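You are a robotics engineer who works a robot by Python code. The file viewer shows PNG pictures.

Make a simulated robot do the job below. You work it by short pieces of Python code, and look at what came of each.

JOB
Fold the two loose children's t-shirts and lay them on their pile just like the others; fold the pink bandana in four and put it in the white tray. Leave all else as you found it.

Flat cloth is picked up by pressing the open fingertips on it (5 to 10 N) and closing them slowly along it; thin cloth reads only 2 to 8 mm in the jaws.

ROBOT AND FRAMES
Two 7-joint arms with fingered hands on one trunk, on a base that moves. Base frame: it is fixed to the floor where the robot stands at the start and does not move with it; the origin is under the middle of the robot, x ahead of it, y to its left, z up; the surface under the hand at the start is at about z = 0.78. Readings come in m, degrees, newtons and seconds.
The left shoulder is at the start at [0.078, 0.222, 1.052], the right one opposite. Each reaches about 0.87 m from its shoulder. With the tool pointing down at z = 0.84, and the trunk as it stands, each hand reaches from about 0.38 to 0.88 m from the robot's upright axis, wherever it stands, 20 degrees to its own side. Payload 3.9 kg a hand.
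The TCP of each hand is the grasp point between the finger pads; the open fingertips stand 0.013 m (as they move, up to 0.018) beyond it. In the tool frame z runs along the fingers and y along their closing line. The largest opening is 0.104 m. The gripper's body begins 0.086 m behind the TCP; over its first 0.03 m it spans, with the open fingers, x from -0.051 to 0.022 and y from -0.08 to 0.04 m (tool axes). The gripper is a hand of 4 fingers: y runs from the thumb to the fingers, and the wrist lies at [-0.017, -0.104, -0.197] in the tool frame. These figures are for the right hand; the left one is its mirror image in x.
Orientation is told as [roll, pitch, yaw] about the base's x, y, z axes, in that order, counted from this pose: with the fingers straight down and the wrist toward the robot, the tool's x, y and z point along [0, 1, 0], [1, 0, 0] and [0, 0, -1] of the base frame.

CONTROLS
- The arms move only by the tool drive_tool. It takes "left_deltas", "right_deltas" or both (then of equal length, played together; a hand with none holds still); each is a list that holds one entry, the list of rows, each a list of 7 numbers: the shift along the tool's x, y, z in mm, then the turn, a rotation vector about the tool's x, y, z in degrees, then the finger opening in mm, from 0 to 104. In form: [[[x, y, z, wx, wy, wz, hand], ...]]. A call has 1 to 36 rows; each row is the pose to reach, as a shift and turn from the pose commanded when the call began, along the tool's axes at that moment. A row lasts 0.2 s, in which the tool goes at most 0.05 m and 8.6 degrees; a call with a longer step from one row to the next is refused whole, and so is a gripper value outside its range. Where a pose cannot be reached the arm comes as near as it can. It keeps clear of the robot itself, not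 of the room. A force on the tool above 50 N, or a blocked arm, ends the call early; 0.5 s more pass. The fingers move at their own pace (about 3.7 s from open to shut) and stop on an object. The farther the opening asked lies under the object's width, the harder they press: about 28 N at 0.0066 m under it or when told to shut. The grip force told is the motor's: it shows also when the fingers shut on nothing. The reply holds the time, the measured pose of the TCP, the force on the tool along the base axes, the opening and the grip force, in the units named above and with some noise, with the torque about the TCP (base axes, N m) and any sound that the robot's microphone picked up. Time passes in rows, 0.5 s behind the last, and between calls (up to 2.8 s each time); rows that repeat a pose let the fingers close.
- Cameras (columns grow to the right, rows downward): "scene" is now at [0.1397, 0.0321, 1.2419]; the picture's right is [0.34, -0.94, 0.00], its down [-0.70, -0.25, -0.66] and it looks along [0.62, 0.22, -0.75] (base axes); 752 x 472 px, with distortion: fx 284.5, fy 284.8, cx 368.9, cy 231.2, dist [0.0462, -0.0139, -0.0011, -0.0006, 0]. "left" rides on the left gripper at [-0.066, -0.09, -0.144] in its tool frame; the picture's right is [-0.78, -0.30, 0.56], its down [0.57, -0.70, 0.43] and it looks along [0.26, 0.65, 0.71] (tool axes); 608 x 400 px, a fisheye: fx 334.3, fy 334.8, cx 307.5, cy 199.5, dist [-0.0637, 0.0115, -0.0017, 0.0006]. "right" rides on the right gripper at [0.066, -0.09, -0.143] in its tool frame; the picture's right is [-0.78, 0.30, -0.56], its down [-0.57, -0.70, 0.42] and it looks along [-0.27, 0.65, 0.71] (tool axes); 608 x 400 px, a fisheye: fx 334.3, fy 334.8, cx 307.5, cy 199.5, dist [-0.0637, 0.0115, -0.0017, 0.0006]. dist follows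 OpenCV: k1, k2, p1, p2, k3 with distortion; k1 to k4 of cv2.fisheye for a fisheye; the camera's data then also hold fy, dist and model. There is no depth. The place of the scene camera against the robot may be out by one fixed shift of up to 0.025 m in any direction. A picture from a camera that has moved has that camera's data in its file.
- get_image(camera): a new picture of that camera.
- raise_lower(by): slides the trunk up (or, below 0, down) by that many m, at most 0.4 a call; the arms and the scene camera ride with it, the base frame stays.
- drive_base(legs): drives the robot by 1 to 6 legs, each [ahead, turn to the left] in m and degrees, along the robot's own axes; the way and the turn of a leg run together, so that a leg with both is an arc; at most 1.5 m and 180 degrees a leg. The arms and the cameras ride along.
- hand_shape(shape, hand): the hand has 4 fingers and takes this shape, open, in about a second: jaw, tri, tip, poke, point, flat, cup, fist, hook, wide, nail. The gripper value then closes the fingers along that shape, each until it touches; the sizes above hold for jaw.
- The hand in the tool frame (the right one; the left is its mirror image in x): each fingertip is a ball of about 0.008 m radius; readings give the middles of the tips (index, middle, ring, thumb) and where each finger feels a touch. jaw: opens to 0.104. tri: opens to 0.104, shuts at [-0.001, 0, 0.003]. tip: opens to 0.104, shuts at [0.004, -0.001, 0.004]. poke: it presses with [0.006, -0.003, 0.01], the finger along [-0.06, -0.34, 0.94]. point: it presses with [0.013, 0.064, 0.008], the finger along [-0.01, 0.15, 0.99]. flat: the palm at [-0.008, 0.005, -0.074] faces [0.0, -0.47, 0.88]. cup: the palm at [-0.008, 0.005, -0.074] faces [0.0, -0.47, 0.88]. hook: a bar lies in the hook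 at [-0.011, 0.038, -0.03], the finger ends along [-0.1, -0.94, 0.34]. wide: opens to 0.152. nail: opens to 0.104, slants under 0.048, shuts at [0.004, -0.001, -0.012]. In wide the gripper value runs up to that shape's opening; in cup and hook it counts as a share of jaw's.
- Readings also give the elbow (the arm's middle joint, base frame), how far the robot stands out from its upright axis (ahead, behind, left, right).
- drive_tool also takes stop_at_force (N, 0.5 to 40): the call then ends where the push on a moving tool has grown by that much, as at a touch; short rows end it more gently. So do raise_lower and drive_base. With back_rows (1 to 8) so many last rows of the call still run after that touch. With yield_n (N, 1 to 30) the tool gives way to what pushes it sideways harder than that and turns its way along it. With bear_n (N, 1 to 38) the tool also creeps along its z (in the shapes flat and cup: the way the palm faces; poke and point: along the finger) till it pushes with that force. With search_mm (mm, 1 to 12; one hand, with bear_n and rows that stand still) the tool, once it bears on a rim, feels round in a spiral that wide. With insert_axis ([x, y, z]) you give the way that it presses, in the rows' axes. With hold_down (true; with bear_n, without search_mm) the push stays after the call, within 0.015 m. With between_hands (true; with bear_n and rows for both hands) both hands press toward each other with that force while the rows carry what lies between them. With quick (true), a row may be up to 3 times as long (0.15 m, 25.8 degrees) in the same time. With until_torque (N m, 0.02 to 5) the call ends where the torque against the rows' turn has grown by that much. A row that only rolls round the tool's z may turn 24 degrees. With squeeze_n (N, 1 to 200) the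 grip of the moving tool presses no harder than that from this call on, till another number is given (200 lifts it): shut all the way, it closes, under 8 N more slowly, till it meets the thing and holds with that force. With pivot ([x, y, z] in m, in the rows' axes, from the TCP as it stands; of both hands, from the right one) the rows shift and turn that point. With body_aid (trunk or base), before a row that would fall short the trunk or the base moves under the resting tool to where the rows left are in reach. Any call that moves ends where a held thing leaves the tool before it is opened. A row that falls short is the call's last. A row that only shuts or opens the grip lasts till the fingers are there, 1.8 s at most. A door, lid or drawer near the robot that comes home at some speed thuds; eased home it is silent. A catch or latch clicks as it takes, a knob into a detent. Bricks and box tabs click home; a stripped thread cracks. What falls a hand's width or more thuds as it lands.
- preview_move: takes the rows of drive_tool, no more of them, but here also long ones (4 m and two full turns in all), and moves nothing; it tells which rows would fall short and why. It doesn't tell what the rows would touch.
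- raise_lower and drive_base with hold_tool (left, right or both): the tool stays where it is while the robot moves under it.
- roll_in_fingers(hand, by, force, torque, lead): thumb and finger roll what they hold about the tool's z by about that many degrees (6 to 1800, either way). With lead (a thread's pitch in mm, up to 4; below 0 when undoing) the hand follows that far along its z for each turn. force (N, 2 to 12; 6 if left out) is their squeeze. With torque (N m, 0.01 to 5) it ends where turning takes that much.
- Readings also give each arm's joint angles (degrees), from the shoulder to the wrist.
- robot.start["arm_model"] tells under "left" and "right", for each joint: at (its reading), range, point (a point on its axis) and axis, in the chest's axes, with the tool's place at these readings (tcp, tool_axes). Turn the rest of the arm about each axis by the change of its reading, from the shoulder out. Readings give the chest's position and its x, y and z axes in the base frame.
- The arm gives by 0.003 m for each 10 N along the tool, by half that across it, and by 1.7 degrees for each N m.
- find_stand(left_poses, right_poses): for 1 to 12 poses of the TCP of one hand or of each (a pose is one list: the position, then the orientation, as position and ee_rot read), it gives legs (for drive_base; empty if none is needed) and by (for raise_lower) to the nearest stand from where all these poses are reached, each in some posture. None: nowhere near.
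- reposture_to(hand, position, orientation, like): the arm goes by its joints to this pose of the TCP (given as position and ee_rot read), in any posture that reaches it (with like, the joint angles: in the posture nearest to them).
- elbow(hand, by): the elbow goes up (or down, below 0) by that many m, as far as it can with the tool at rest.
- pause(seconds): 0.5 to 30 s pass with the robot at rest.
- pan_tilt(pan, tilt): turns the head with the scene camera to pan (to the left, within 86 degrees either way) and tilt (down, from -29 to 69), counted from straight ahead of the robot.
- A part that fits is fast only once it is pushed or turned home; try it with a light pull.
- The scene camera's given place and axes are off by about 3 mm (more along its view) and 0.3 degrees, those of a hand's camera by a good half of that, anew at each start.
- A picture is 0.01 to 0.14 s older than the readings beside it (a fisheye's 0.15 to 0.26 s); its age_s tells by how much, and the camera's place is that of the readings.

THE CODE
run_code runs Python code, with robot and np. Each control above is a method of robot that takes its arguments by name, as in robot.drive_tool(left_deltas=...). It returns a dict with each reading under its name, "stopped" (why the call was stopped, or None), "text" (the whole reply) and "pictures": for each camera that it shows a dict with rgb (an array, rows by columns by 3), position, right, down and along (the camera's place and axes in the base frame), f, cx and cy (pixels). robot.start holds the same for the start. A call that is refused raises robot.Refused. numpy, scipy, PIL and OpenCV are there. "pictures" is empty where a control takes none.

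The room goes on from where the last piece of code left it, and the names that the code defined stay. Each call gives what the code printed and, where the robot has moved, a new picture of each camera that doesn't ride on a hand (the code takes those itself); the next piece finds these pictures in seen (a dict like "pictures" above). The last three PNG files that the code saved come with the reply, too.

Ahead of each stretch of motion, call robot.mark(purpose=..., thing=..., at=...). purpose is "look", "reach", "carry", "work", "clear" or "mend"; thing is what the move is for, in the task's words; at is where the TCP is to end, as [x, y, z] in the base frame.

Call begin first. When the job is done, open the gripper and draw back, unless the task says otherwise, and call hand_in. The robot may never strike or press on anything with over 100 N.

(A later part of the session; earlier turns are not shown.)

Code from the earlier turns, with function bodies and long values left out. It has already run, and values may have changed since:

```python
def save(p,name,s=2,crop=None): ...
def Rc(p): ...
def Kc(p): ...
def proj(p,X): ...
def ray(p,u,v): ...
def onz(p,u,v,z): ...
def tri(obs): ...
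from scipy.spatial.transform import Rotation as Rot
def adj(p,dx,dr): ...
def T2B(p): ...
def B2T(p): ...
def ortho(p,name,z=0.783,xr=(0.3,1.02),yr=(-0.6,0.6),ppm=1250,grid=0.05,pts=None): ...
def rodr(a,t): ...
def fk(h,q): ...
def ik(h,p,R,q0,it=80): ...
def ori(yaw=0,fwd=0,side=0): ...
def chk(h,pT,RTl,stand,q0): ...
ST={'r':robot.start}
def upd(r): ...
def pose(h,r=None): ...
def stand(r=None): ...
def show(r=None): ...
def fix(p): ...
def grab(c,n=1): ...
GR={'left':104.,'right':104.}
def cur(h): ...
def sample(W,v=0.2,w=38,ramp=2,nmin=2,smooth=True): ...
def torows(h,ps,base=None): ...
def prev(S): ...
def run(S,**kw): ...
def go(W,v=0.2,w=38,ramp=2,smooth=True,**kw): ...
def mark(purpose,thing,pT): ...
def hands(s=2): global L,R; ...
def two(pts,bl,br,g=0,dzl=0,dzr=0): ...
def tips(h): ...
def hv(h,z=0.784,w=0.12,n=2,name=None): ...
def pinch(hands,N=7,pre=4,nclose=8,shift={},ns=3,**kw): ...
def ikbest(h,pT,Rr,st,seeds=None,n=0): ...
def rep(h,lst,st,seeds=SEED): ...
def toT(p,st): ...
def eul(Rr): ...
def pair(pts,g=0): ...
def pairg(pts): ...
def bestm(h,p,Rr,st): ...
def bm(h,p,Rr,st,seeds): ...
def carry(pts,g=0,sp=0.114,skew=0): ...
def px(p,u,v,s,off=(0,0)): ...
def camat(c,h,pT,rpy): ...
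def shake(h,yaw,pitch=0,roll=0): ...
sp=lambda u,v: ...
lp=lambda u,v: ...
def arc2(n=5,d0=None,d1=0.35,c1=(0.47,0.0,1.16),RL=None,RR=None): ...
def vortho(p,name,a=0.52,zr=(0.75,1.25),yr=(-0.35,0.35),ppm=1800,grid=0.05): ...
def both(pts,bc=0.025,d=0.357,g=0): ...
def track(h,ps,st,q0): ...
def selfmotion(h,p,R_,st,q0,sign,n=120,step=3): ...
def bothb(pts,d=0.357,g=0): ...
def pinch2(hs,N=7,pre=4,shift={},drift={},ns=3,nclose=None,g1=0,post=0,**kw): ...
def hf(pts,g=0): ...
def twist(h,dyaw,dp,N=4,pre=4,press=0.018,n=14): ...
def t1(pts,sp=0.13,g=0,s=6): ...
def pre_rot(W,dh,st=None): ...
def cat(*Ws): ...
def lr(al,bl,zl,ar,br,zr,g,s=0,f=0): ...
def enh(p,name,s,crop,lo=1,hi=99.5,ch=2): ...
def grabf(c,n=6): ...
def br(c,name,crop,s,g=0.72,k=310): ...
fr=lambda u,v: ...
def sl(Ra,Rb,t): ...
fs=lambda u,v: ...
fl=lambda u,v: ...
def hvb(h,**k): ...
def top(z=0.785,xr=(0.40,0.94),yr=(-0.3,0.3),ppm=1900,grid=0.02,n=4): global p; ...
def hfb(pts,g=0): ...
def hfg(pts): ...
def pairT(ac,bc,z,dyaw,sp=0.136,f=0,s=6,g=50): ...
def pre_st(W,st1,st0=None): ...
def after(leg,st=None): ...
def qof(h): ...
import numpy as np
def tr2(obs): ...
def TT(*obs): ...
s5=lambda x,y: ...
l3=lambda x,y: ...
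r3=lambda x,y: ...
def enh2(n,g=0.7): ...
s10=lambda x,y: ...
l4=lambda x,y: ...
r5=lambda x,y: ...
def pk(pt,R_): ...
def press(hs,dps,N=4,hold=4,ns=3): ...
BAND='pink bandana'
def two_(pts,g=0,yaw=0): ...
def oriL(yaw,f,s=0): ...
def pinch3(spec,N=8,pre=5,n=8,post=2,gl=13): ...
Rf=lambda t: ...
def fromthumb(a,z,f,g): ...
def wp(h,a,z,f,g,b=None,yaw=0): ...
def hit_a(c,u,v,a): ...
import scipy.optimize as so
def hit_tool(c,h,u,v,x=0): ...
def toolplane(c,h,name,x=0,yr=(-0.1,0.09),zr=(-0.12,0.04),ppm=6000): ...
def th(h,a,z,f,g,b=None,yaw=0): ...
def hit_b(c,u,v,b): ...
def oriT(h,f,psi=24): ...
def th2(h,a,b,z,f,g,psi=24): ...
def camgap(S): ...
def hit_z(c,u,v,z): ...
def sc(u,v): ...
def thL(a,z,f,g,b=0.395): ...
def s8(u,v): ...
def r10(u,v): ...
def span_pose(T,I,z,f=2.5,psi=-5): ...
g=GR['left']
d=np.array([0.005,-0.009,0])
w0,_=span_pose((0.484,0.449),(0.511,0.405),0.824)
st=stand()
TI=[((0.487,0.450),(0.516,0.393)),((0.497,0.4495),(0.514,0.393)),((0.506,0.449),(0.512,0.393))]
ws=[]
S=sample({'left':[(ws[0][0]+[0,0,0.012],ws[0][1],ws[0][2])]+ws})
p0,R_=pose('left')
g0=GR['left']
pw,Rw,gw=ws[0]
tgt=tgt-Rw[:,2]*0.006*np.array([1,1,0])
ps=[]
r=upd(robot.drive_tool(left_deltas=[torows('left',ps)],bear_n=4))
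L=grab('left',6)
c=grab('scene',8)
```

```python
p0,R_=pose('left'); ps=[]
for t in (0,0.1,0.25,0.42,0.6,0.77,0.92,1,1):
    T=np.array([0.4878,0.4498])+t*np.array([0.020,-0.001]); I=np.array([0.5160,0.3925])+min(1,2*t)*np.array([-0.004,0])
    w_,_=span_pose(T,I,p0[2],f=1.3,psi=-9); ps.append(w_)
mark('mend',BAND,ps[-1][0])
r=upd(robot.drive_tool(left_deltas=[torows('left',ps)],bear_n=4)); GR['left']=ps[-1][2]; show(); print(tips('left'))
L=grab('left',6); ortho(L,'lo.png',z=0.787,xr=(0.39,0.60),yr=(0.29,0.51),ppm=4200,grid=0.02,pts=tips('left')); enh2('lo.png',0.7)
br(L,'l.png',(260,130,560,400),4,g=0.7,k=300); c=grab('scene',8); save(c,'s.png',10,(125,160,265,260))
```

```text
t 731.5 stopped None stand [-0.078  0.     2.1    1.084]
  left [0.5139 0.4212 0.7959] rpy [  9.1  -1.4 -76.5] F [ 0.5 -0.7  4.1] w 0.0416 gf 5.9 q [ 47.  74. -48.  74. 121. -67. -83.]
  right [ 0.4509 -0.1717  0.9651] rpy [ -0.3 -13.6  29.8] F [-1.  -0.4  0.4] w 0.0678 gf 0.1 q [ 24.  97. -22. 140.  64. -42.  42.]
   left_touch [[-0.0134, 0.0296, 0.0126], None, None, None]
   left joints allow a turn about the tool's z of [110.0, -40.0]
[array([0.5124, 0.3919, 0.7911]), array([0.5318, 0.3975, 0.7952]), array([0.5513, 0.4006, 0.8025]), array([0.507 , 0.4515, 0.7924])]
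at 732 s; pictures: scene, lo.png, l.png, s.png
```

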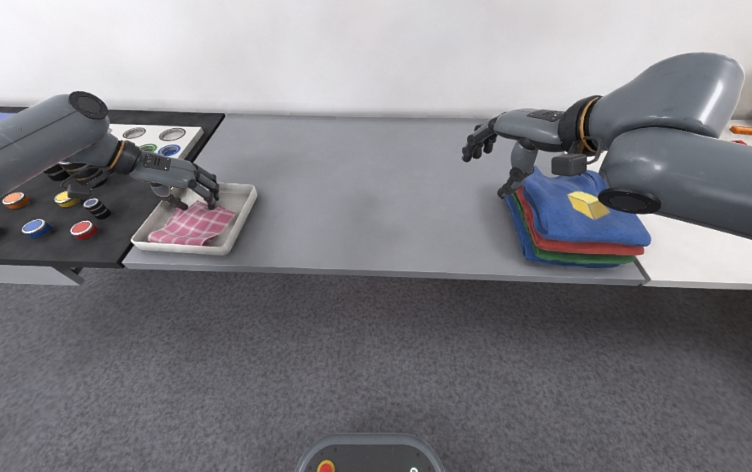

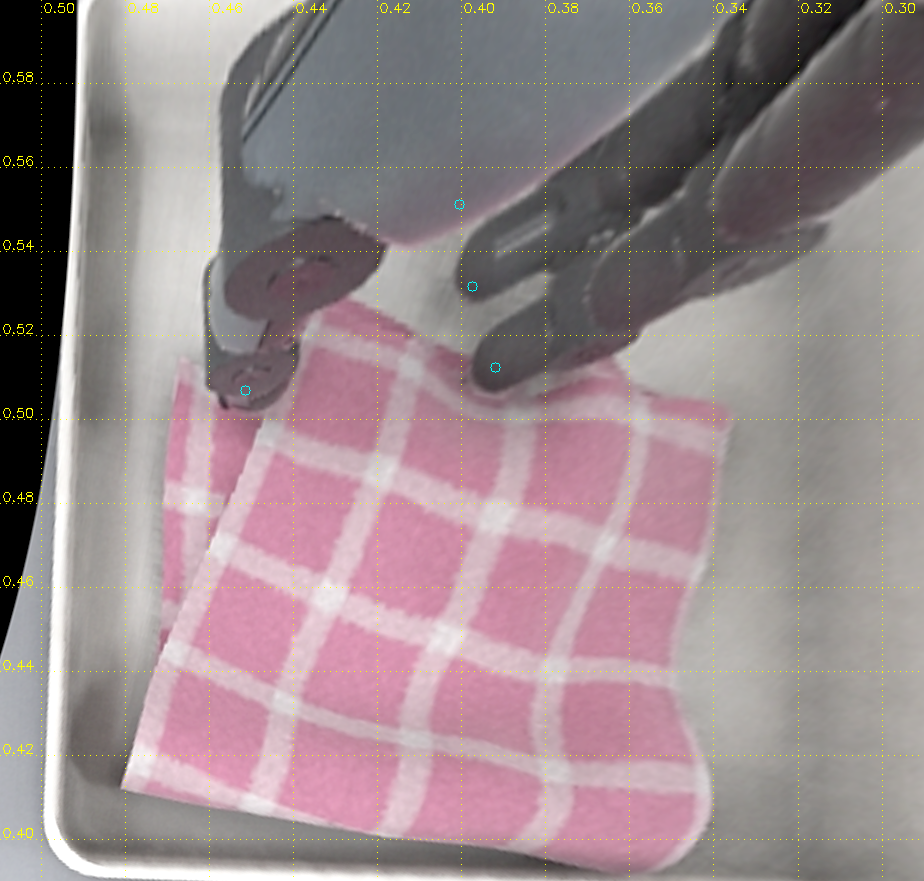

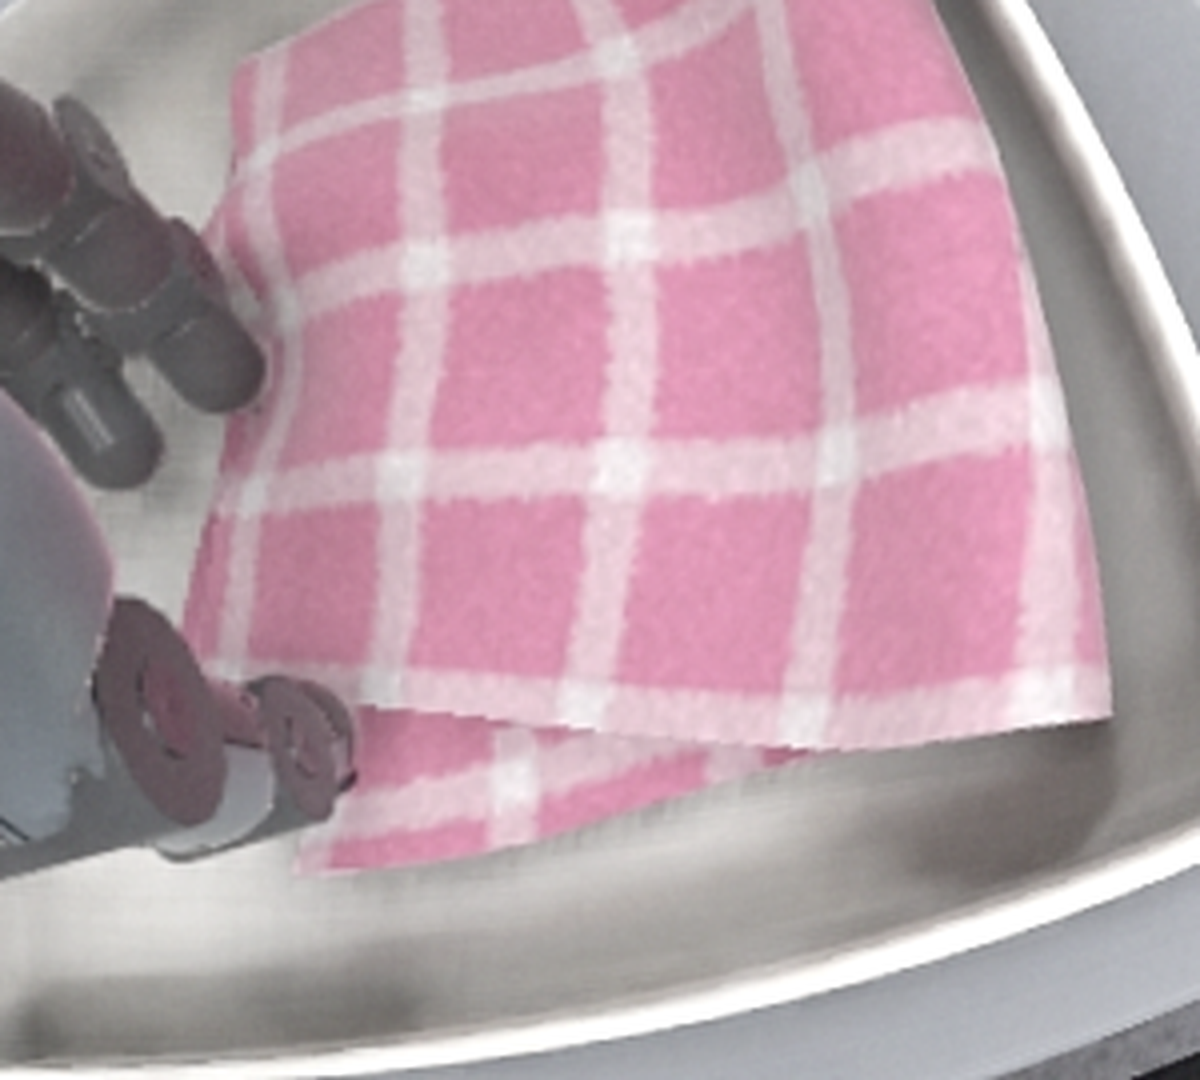

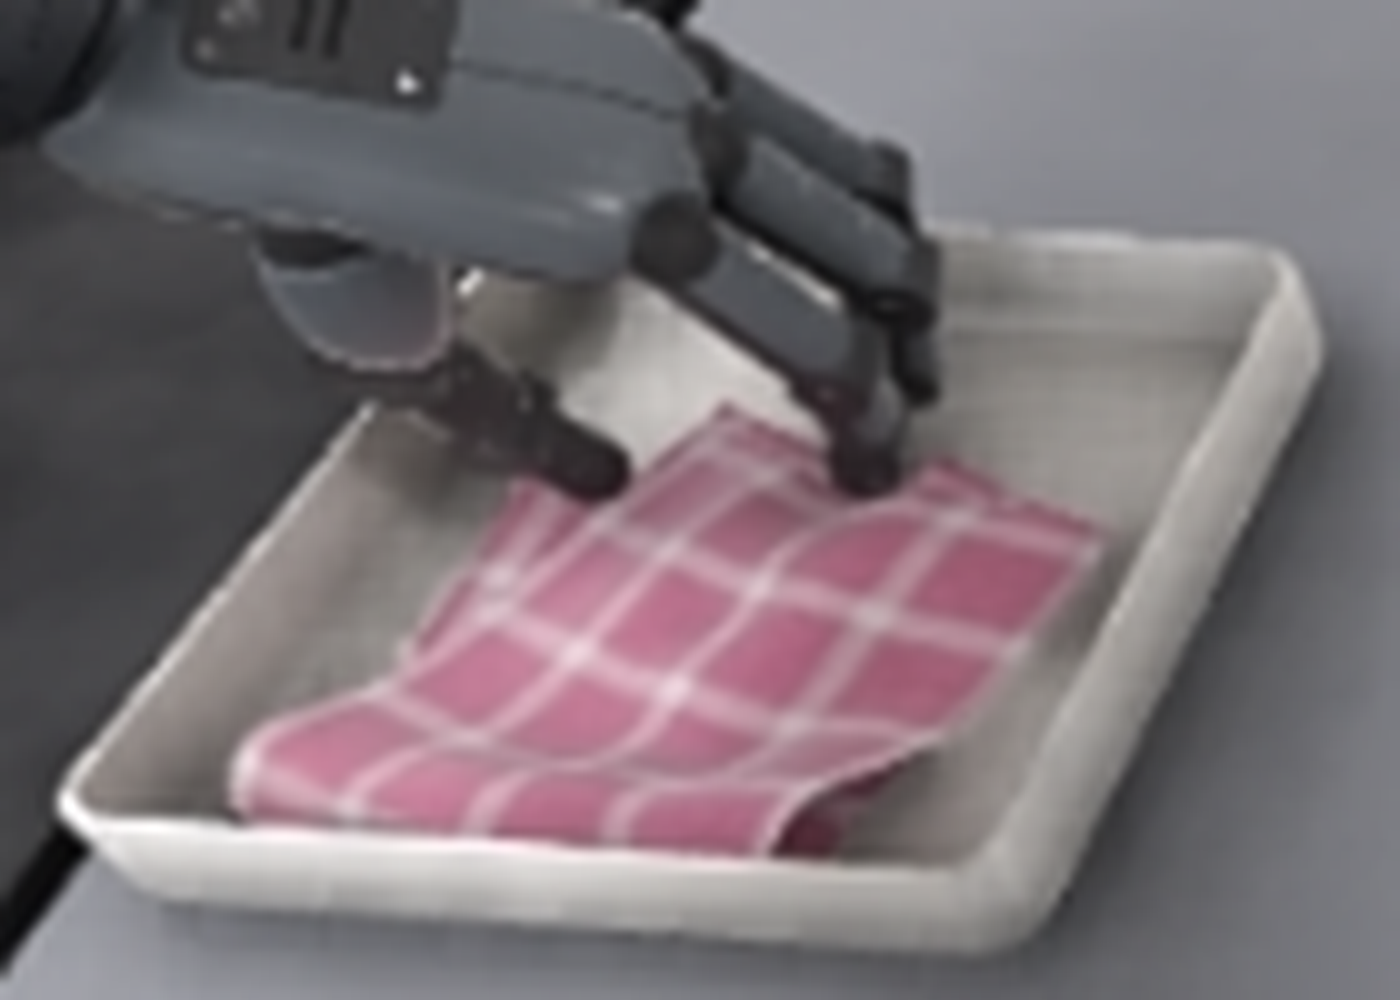

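```python
def span2(T,I,z,psi=-6,dz=0.0003):
    d=np.array(I)-np.array(T); L_=np.linalg.norm(d)
    g=(np.sqrt(L_**2-0.0085**2)-0.0165)*1000
    def tipsT(g): return np.array([-(0.007+0.005*g/104),g/2000+0.008,0.004]),np.array([0,-g/2000-0.0085,0.003])
    def Rf(x): return Rot.from_euler('z',x[0],degrees=True).as_matrix()@oriL(0,x[1])@Rot.from_euler('y',-psi,degrees=True).as_matrix()
    def res(x):
        i,t=tipsT(x[2]); return 1000*(Rf(x)@(i-t)-np.array([d[0],d[1],-dz]))
    x=so.least_squares(res,[np.degrees(np.arctan2(d[1],d[0]))+10,2,g]).x; Rr=Rf(x); i,t=tipsT(x[2])
    return (np.array([T[0],T[1],z])-Rr@t,Rr,float(x[2])),x
p0,R_=pose('left')
w0,x=span2((0.487,0.464),(0.524,0.427),0.812); print(w0[0],x,span2((0.487,0.464),(0.509,0.441),0.81)[1])
W={'left':[(p0+[0,0,0.014],R_,GR['left']),((p0+w0[0])/2+[0,0,0.014],sl(R_,w0[1],0.5),38),w0]}
S=sample(W,v=0.06,w=32); r=prev(S)
if 'every row' in r['text']:
    mark('mend',BAND,w0[0]); r=run(S); show(); print(tips('left'))
    L=grab('left',6); ortho(L,'lo.png',z=0.787,xr=(0.39,0.60),yr=(0.29,0.51),ppm=4200,grid=0.02,pts=tips('left')); enh2('lo.png',0.7)
    c=grab('scene',8); save(c,'s.png',10,(125,160,265,260)); ortho(c,'o.png',z=0.787,xr=(0.39,0.60),yr=(0.29,0.51),ppm=4200,grid=0.02,pts=tips('left'))
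```

```text
[0.5079 0.4486 0.8158] [-35.6125   1.779   35.0909] [-32.5616   2.7783  14.3697]
9 rows; every row is in reach
left fingertips at the last pose, as now bent (base frame): [[0.37, 0.566, 0.809], [0.375, 0.586, 0.811], [0.383, 0.605, 0.817], [0.317, 0.593, 0.809]]
t 733.7 stopped None stand [-0.077  0.001  2.1    1.085]
  left [0.5082 0.4489 0.813 ] rpy [  5.8  -1.9 -35.5] F [ 0.5  0.  -0.7] w 0.0336 gf 0.0 q [ 44.  89. -55.  95. 107. -38. -31.]
  right [ 0.4511 -0.1712  0.9648] rpy [ -0.3 -13.6  29.8] F [-1.  -0.2  0.5] w 0.0678 gf 0.1 q [ 24.  97. -22. 140.  64. -42.  42.]
   left joints allow a turn about the tool's z of [140.0, -10.0]
[array([0.5245, 0.4268, 0.8097]), array([0.5352, 0.4434, 0.8106]), array([0.548 , 0.4605, 0.8174]), array([0.4868, 0.4643, 0.8092])]
at 734 s; pictures: scene, lo.png, s.png, o.png
```

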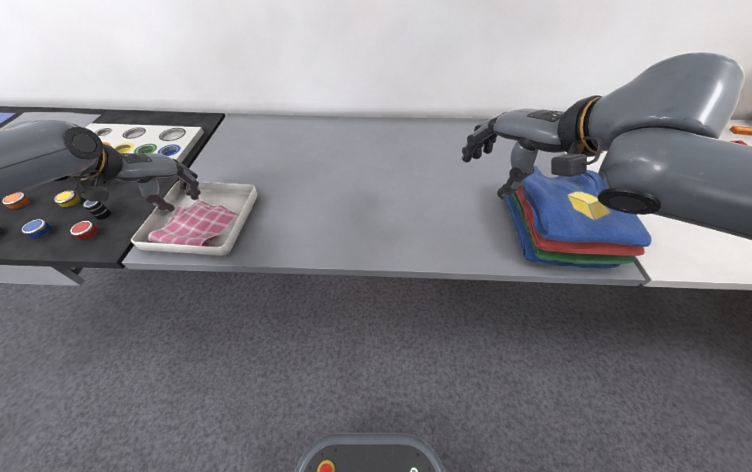

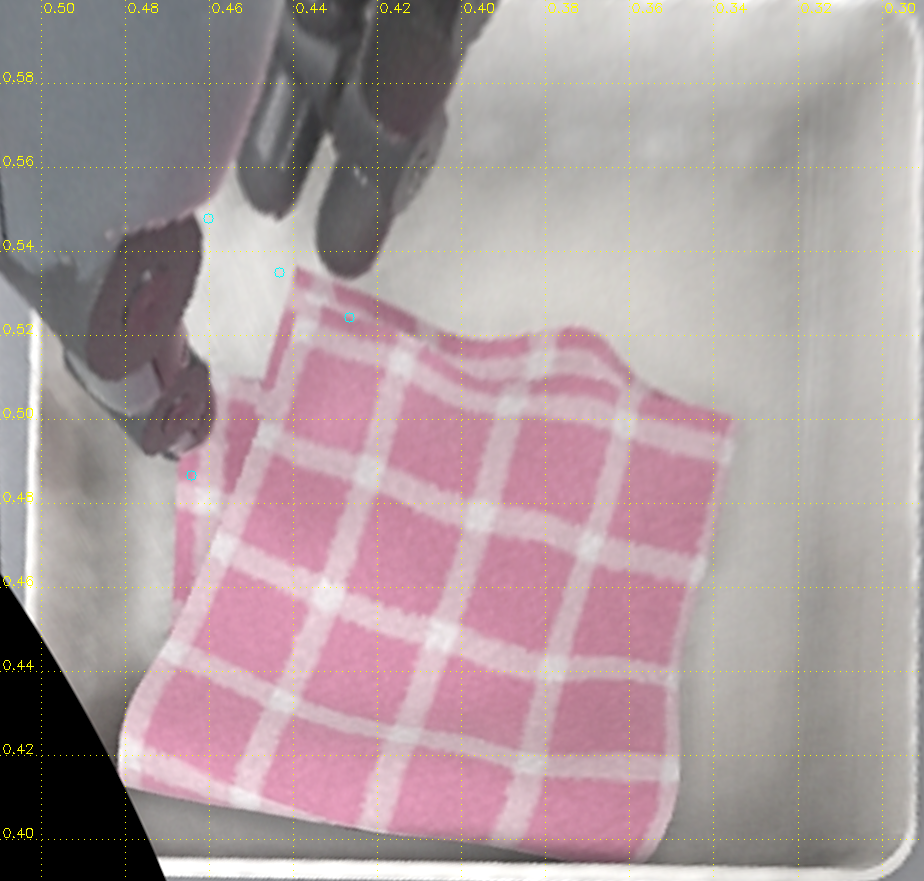

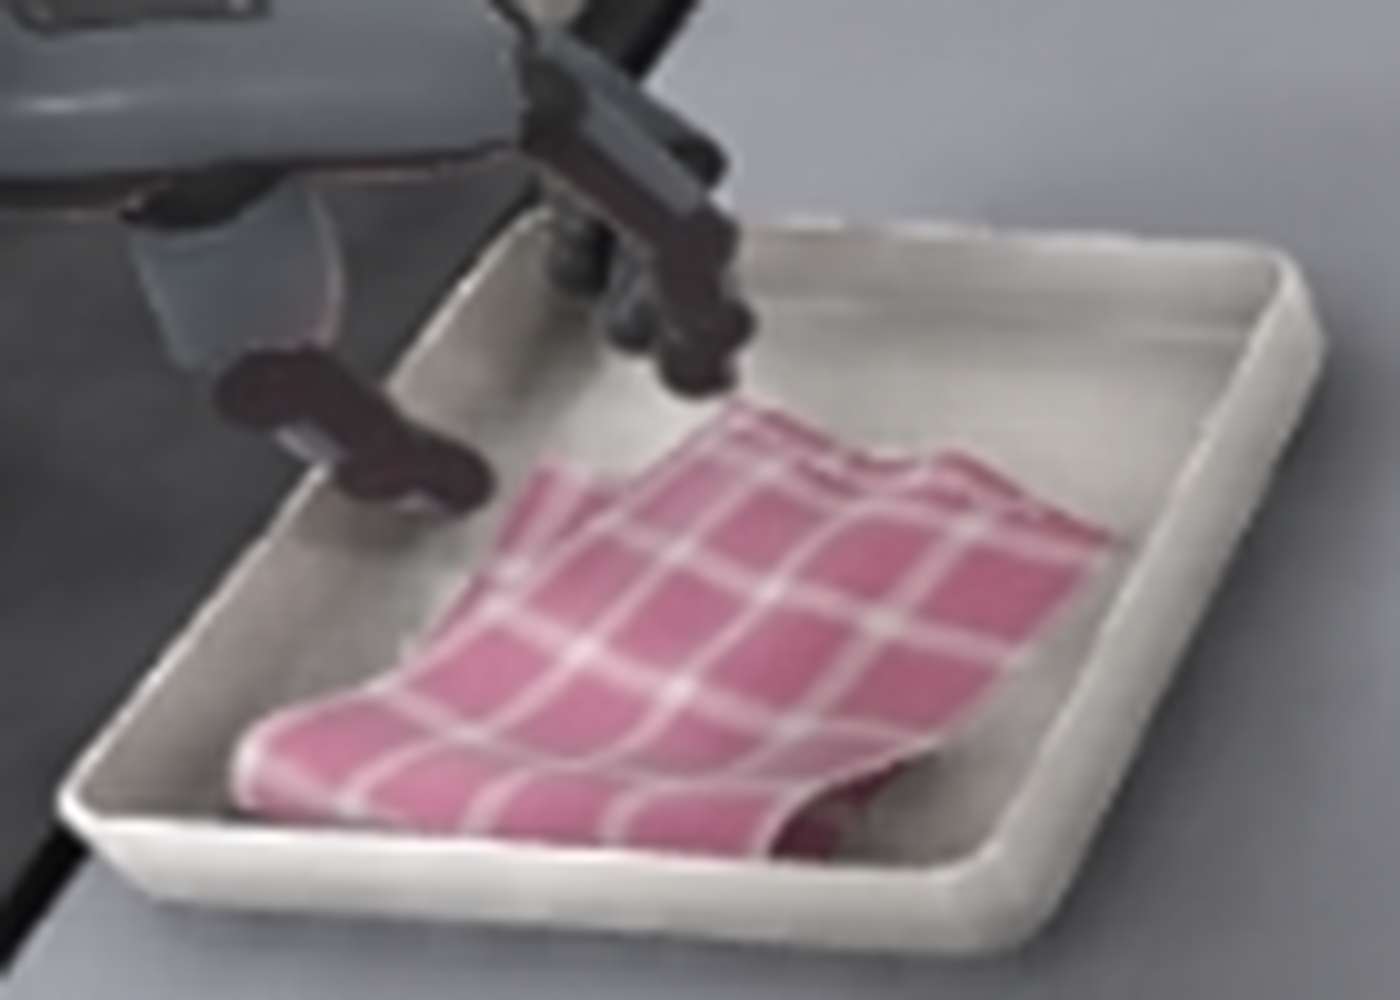

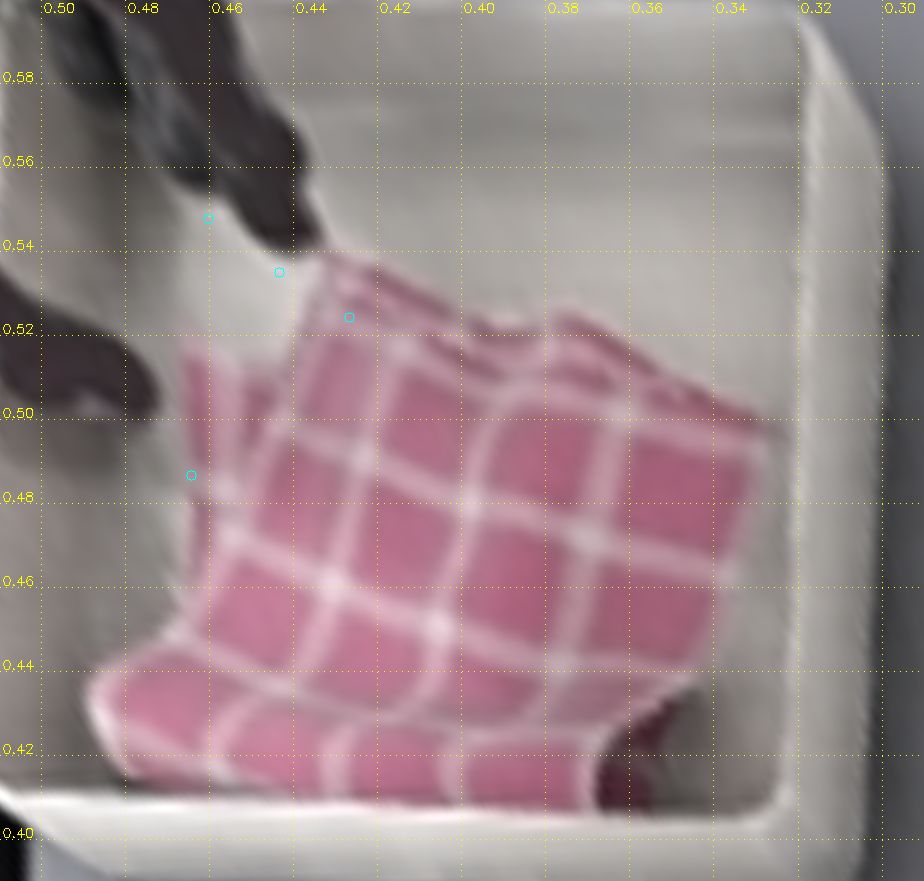

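```python
p0,R_=pose('left'); g0=GR['left']
B=np.array([0.4865,0.4625]); A0=np.array([0.5222,0.4305]); A1=B+(A0-B)/np.linalg.norm(A0-B)*0.0305
zc=0.7995
w0,x=span2(B,A0,zc); off=-w0[1][:,2]*0.007*np.array([1,1,0]); ps=[]
for t in (0.35,0.75,1,1,1,1,1,1):
    ps.append((p0+(w0[0]+off-p0)*t,sl(R_,w0[1],t),g0+(w0[2]-g0)*t))
for t in (0.17,0.34,0.5,0.67,0.84,1,1,1):
    w_,_=span2(B,A0+(A1-A0)*t,zc); ps.append((w_[0]+off,w_[1],w_[2]))
print([round(q[2],1) for q in ps])
mark('mend',BAND,ps[-1][0]+[0,0,-0.007])
r=upd(robot.drive_tool(left_deltas=[torows('left',ps)],bear_n=5)); GR['left']=ps[-1][2]; show(); print(tips('left'))
L=grab('left',6); ortho(L,'lo.png',z=0.787,xr=(0.39,0.60),yr=(0.29,0.51),ppm=4200,grid=0.02,pts=tips('left')); enh2('lo.png',0.7)
br(L,'l.png',(260,130,560,400),4,g=0.7,k=300); c=grab('scene',8); save(c,'s.png',10,(125,160,265,260))
```

```text
[33.5, 31.8, 30.7, 30.7, 30.7, 30.7, 30.7, 30.7, 27.7, 24.7, 21.9, 18.9, 15.9, 13.0, 13.0, 13.0]
t 737.4 stopped None stand [-0.078 -0.     2.1    1.085]
  left [0.5015 0.4552 0.7952] rpy [  6.1  -3.1 -27.7] F [ 1.5 -0.   6.1] w 0.0067 gf 0.7 q [ 41.  91. -59.  99.  97. -30. -17.]
  right [ 0.4508 -0.1718  0.9652] rpy [ -0.3 -13.6  29.8] F [-1.1 -0.2  0.3] w 0.0678 gf 0.1 q [ 24.  97. -22. 140.  64. -42.  42.]
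   left_mean force [1.78, 0.11, 6.43]
   right_mean force [-0.94, -0.44, 0.38]
   left joints allow a turn about the tool's z of [150.0, 0.0]
[array([0.5068, 0.4437, 0.7908]), array([0.5155, 0.4611, 0.7928]), array([0.5216, 0.4794, 0.7974]), array([0.4927, 0.4602, 0.7928])]
at 737 s; pictures: scene, lo.png, l.png, s.png
```

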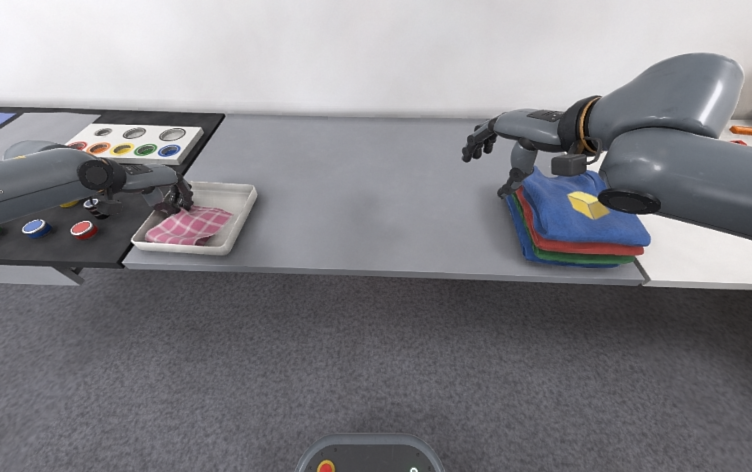

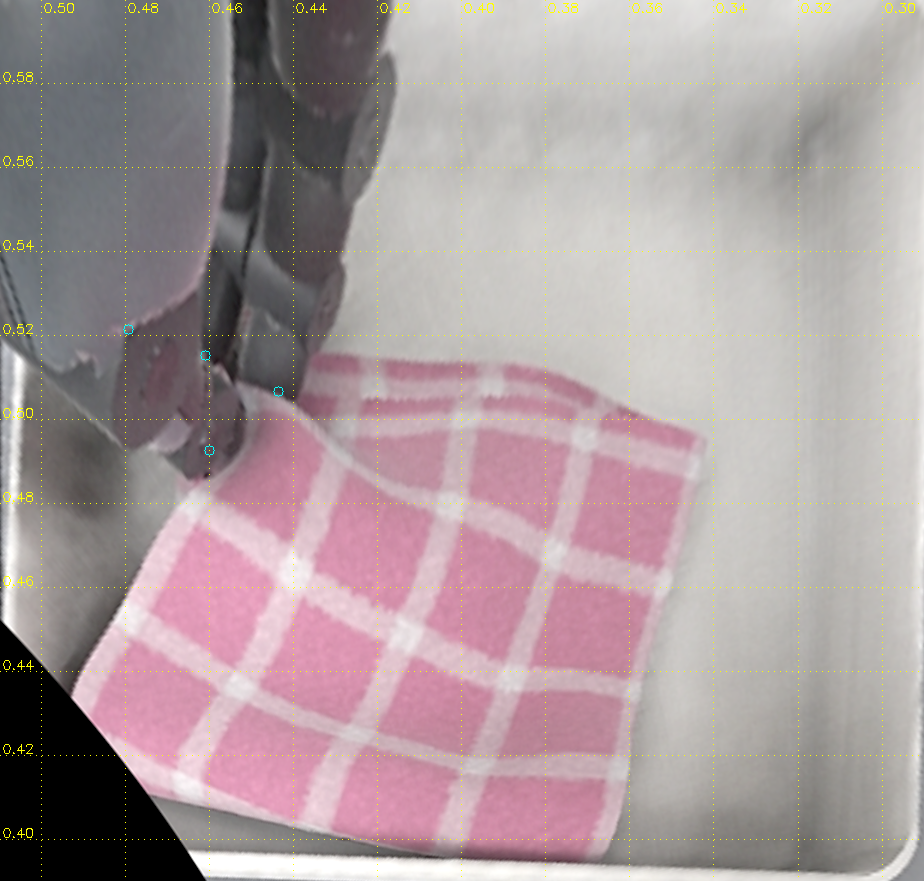

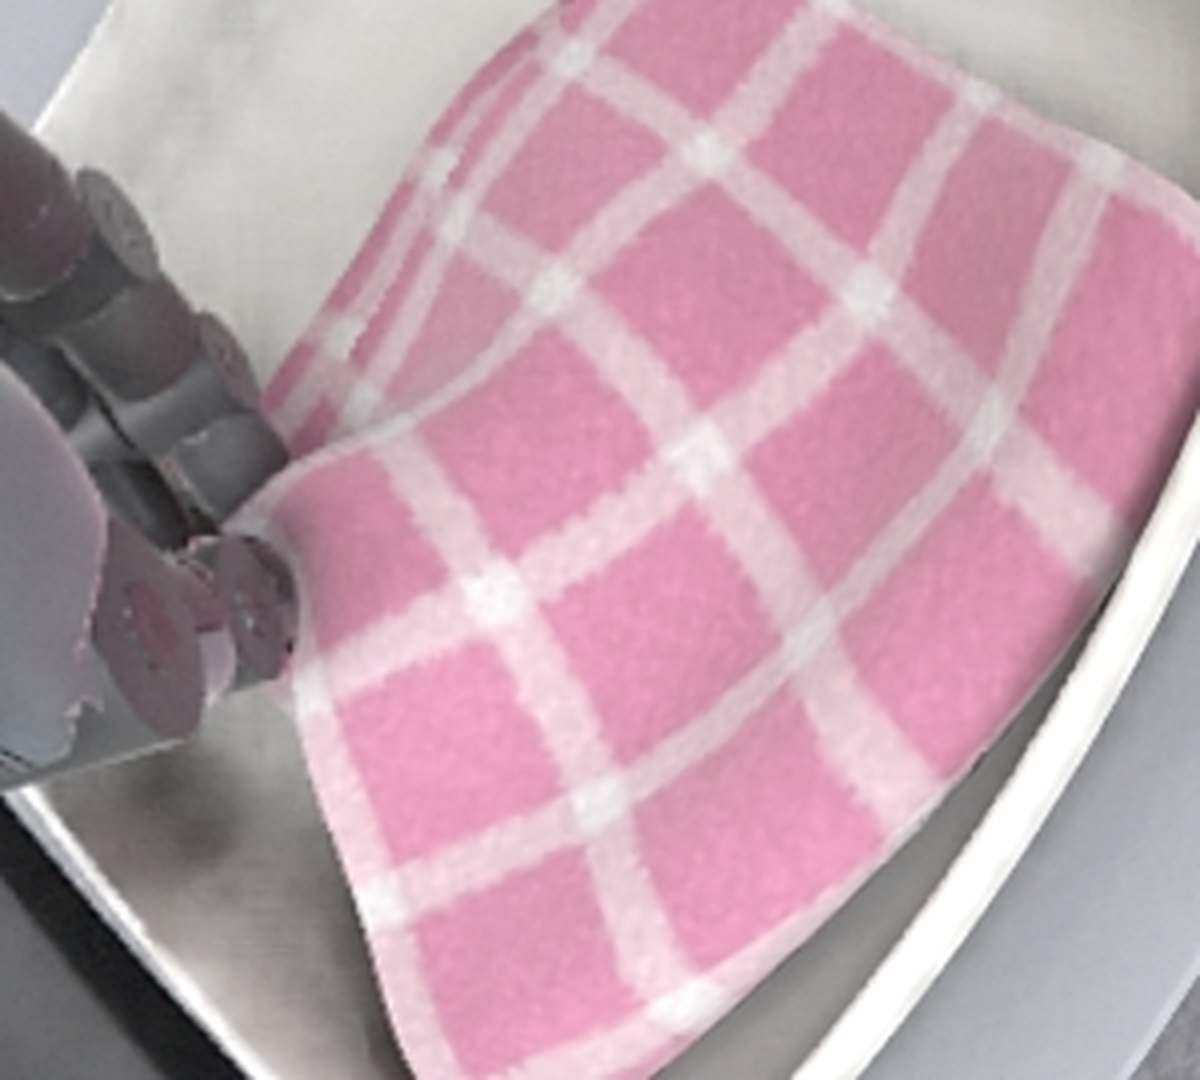

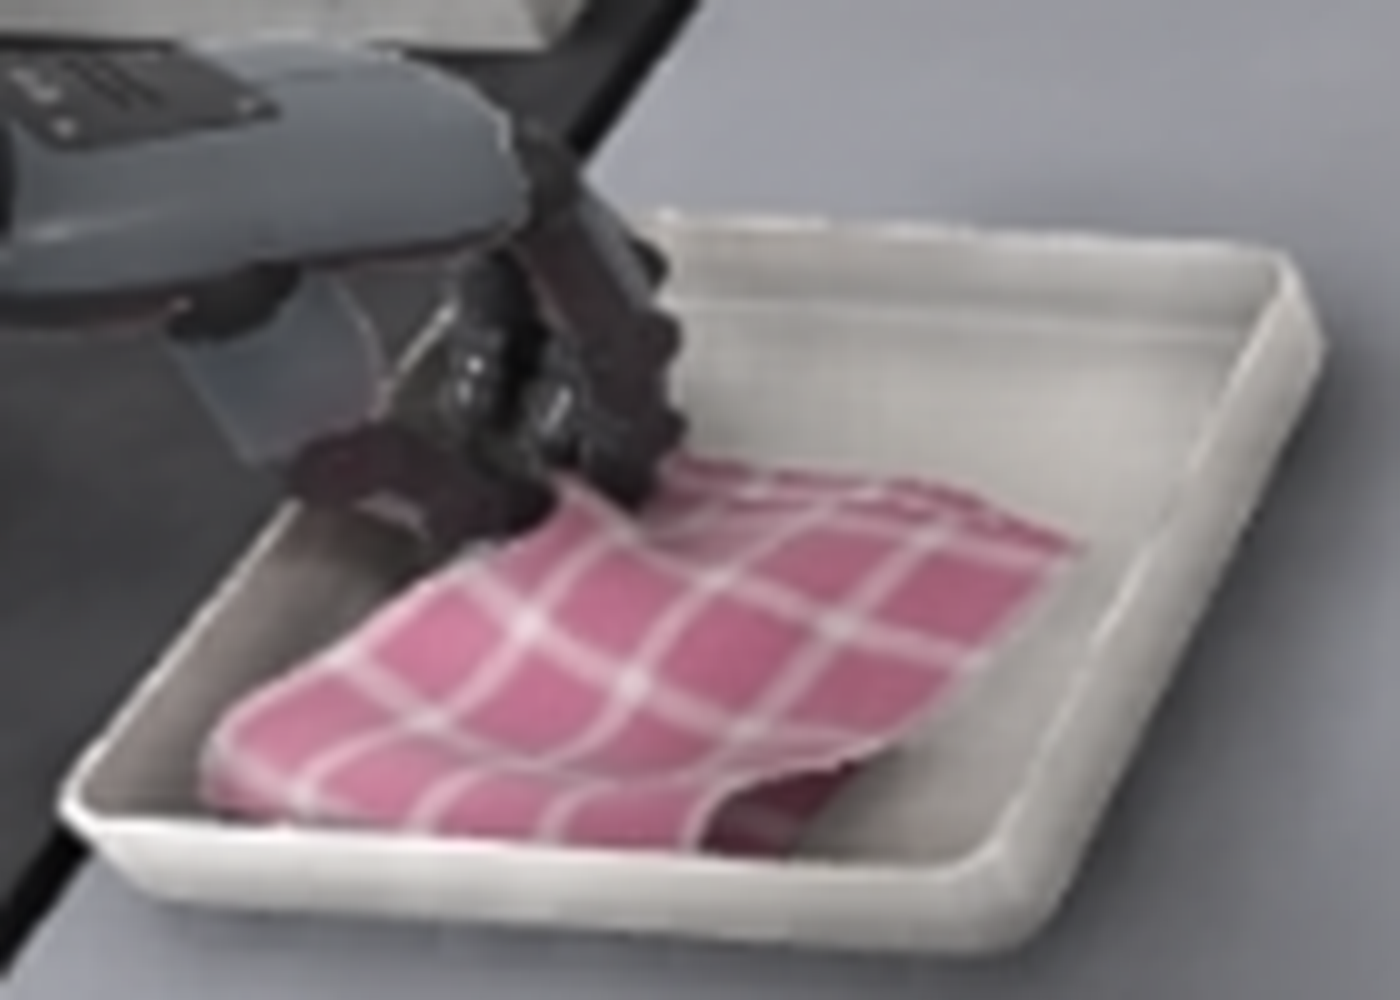

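```python
p0,R_=pose('left')
W={'left':[(p0+[0.0,0.001,0.014],R_,13),(p0+[0.0,0.0,0.034],R_,18),((0.485,0.445,0.845),oriL(-22,2),40)]}
S=sample(W,v=0.06,w=30); r=prev(S)
if 'every row' in r['text']:
    mark('mend',BAND,W['left'][-1][0]); r=run(S); show(); print(tips('left'))
    L=grab('left',6); ortho(L,'lo.png',z=0.787,xr=(0.38,0.60),yr=(0.29,0.51),ppm=4200,grid=0.02,pts=tips('left')); enh2('lo.png',0.7)
    c=grab('scene',8); save(c,'s.png',10,(125,160,265,260)); ortho(c,'o.png',z=0.787,xr=(0.38,0.60),yr=(0.29,0.51),ppm=4200,grid=0.02,pts=tips('left'))
```

```text
8 rows; every row is in reach
left fingertips at the last pose, as now bent (base frame): [[0.333, 0.564, 0.836], [0.335, 0.582, 0.836], [0.333, 0.602, 0.839], [0.314, 0.573, 0.838]]
t 739.5 stopped None stand [-0.077  0.001  2.1    1.085]
  left [0.4839 0.4459 0.8405] rpy [  0.3  -1.6 -22.3] F [ 0.8  0.7 -0.7] w 0.0384 gf 0.0 q [ 43.  97. -56. 104. 102. -36.  -9.]
  right [ 0.4511 -0.1714  0.9648] rpy [ -0.3 -13.6  29.8] F [-0.9 -0.3  0. ] w 0.0678 gf 0.0 q [ 24.  97. -22. 140.  64. -42.  42.]
   left joints allow a turn about the tool's z of [160.0, -170.0]
[array([0.5069, 0.4273, 0.8376]), array([0.5148, 0.4451, 0.837 ]), array([0.5214, 0.4648, 0.8408]), array([0.4577, 0.4564, 0.8365])]
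at 739 s; pictures: scene, lo.png, s.png, o.png
```

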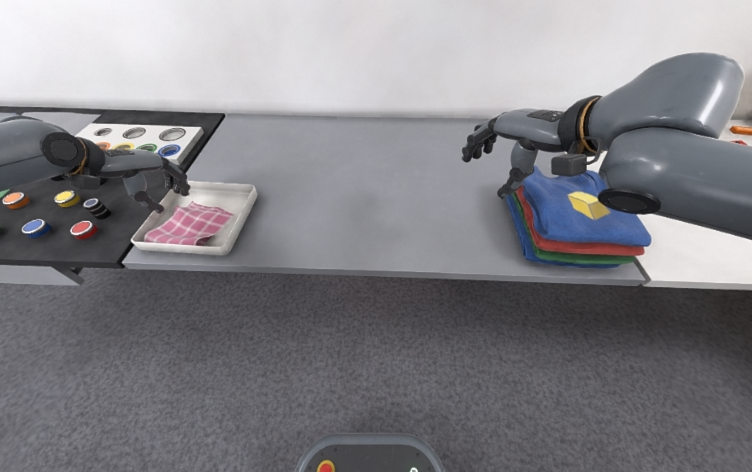

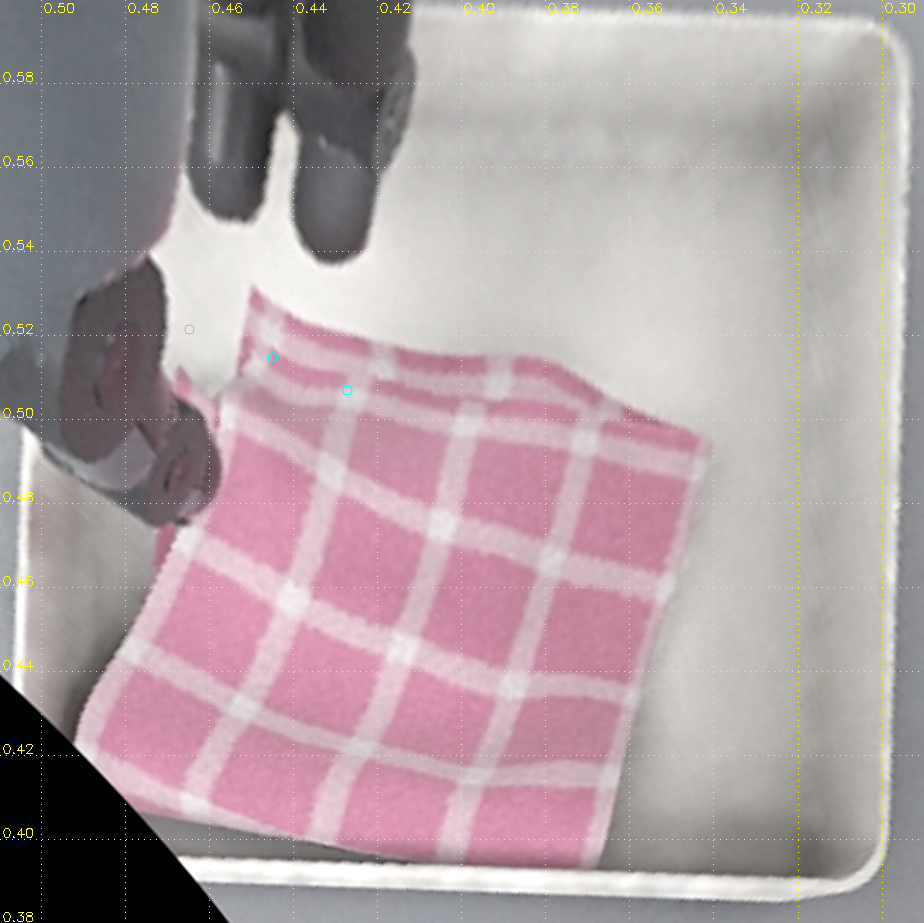

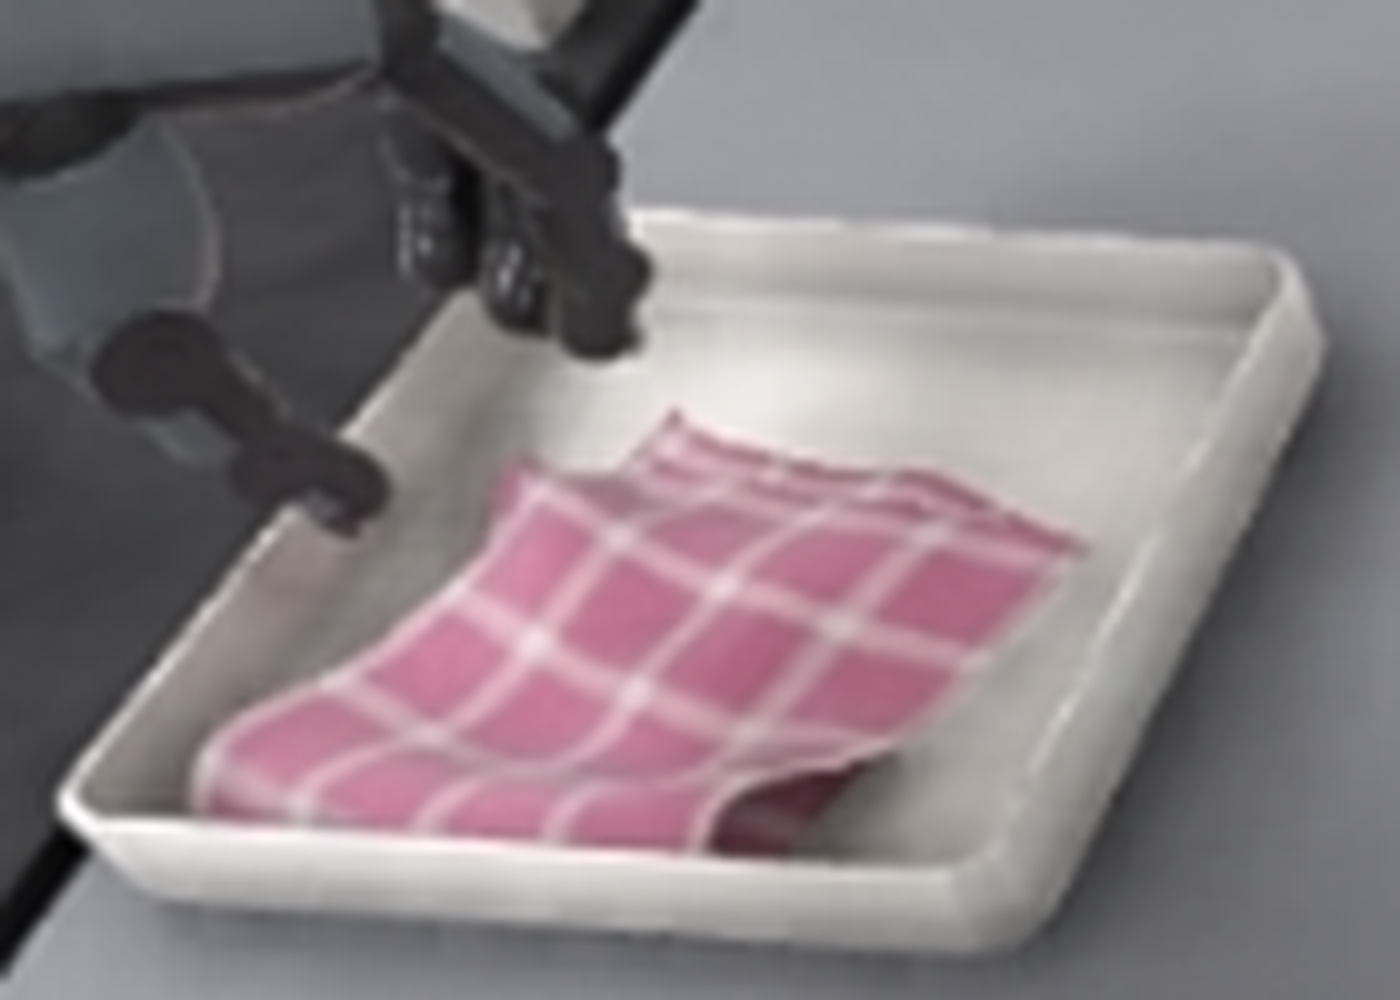

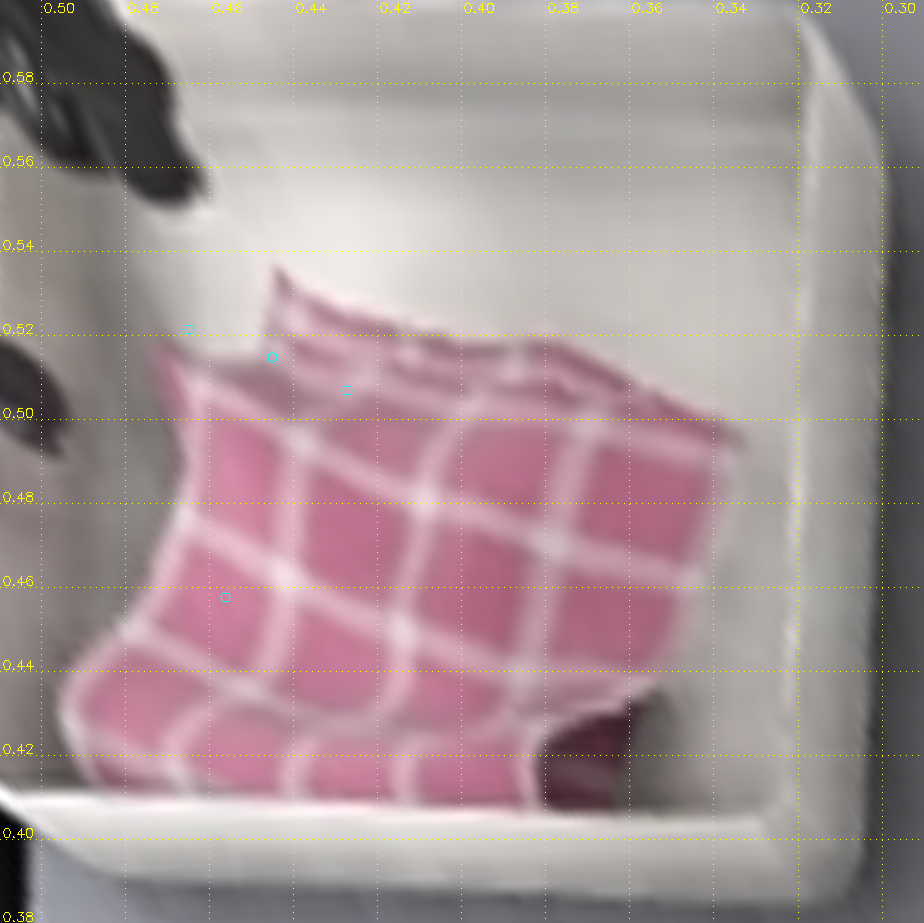

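```python
w0=((0.458,0.409,0.812),oriL(-17,1.5),42)
mark('mend',BAND,(0.458,0.409,0.797))
r=go({'left':[((0.466,0.418,0.828),oriL(-18,1.5),42),w0]},v=0.08,w=30)
p0,R_=pose('left'); g=GR['left']; d=np.array([0.029,-0.021,0])
ps=[(p0+[0,0,-0.009*min(1,(i+1)/2)],R_,g) for i in range(5)]
for t in (0.07,0.2,0.36,0.52,0.68,0.83,0.95,1):
    ps.append((p0+[0,0,-0.009]+d*min(1,t*1.15),Rot.from_euler('z',19*t,degrees=True).as_matrix()@R_,g))
mark('mend',BAND,ps[-1][0]+[0,0,-0.005])
r=upd(robot.drive_tool(left_deltas=[torows('left',ps)],bear_n=4)); show(); print(tips('left'))
L=grab('left',6); ortho(L,'lo.png',z=0.787,xr=(0.38,0.60),yr=(0.29,0.51),ppm=4200,grid=0.02,pts=tips('left')); enh2('lo.png',0.7)
c=grab('scene',8); save(c,'s.png',10,(125,160,265,260)); ortho(c,'o.png',z=0.787,xr=(0.38,0.60),yr=(0.29,0.51),ppm=4200,grid=0.02,pts=tips('left'))
```

```text
t 743.7 stopped None stand [-0.078  0.     2.1    1.085]
  left [0.4869 0.3877 0.7959] rpy [-0.2 -1.2  2.1] F [0.2 1.4 4.6] w 0.0422 gf 0.1 q [ 35.  90. -57. 114.  50. -40.  56.]
  right [ 0.4506 -0.1718  0.965 ] rpy [ -0.3 -13.6  29.8] F [-1.1 -0.1  0.3] w 0.0678 gf 0.1 q [ 24.  97. -22. 140.  64. -42.  42.]
   left joints allow a turn about the tool's z of [20.0, -130.0]
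[array([0.516, 0.38 , 0.793]), array([0.5149, 0.3994, 0.7917]), array([0.5141, 0.4207, 0.7954]), array([0.4582, 0.3865, 0.7929])]
at 744 s; pictures: scene, lo.png, s.png, o.png
```

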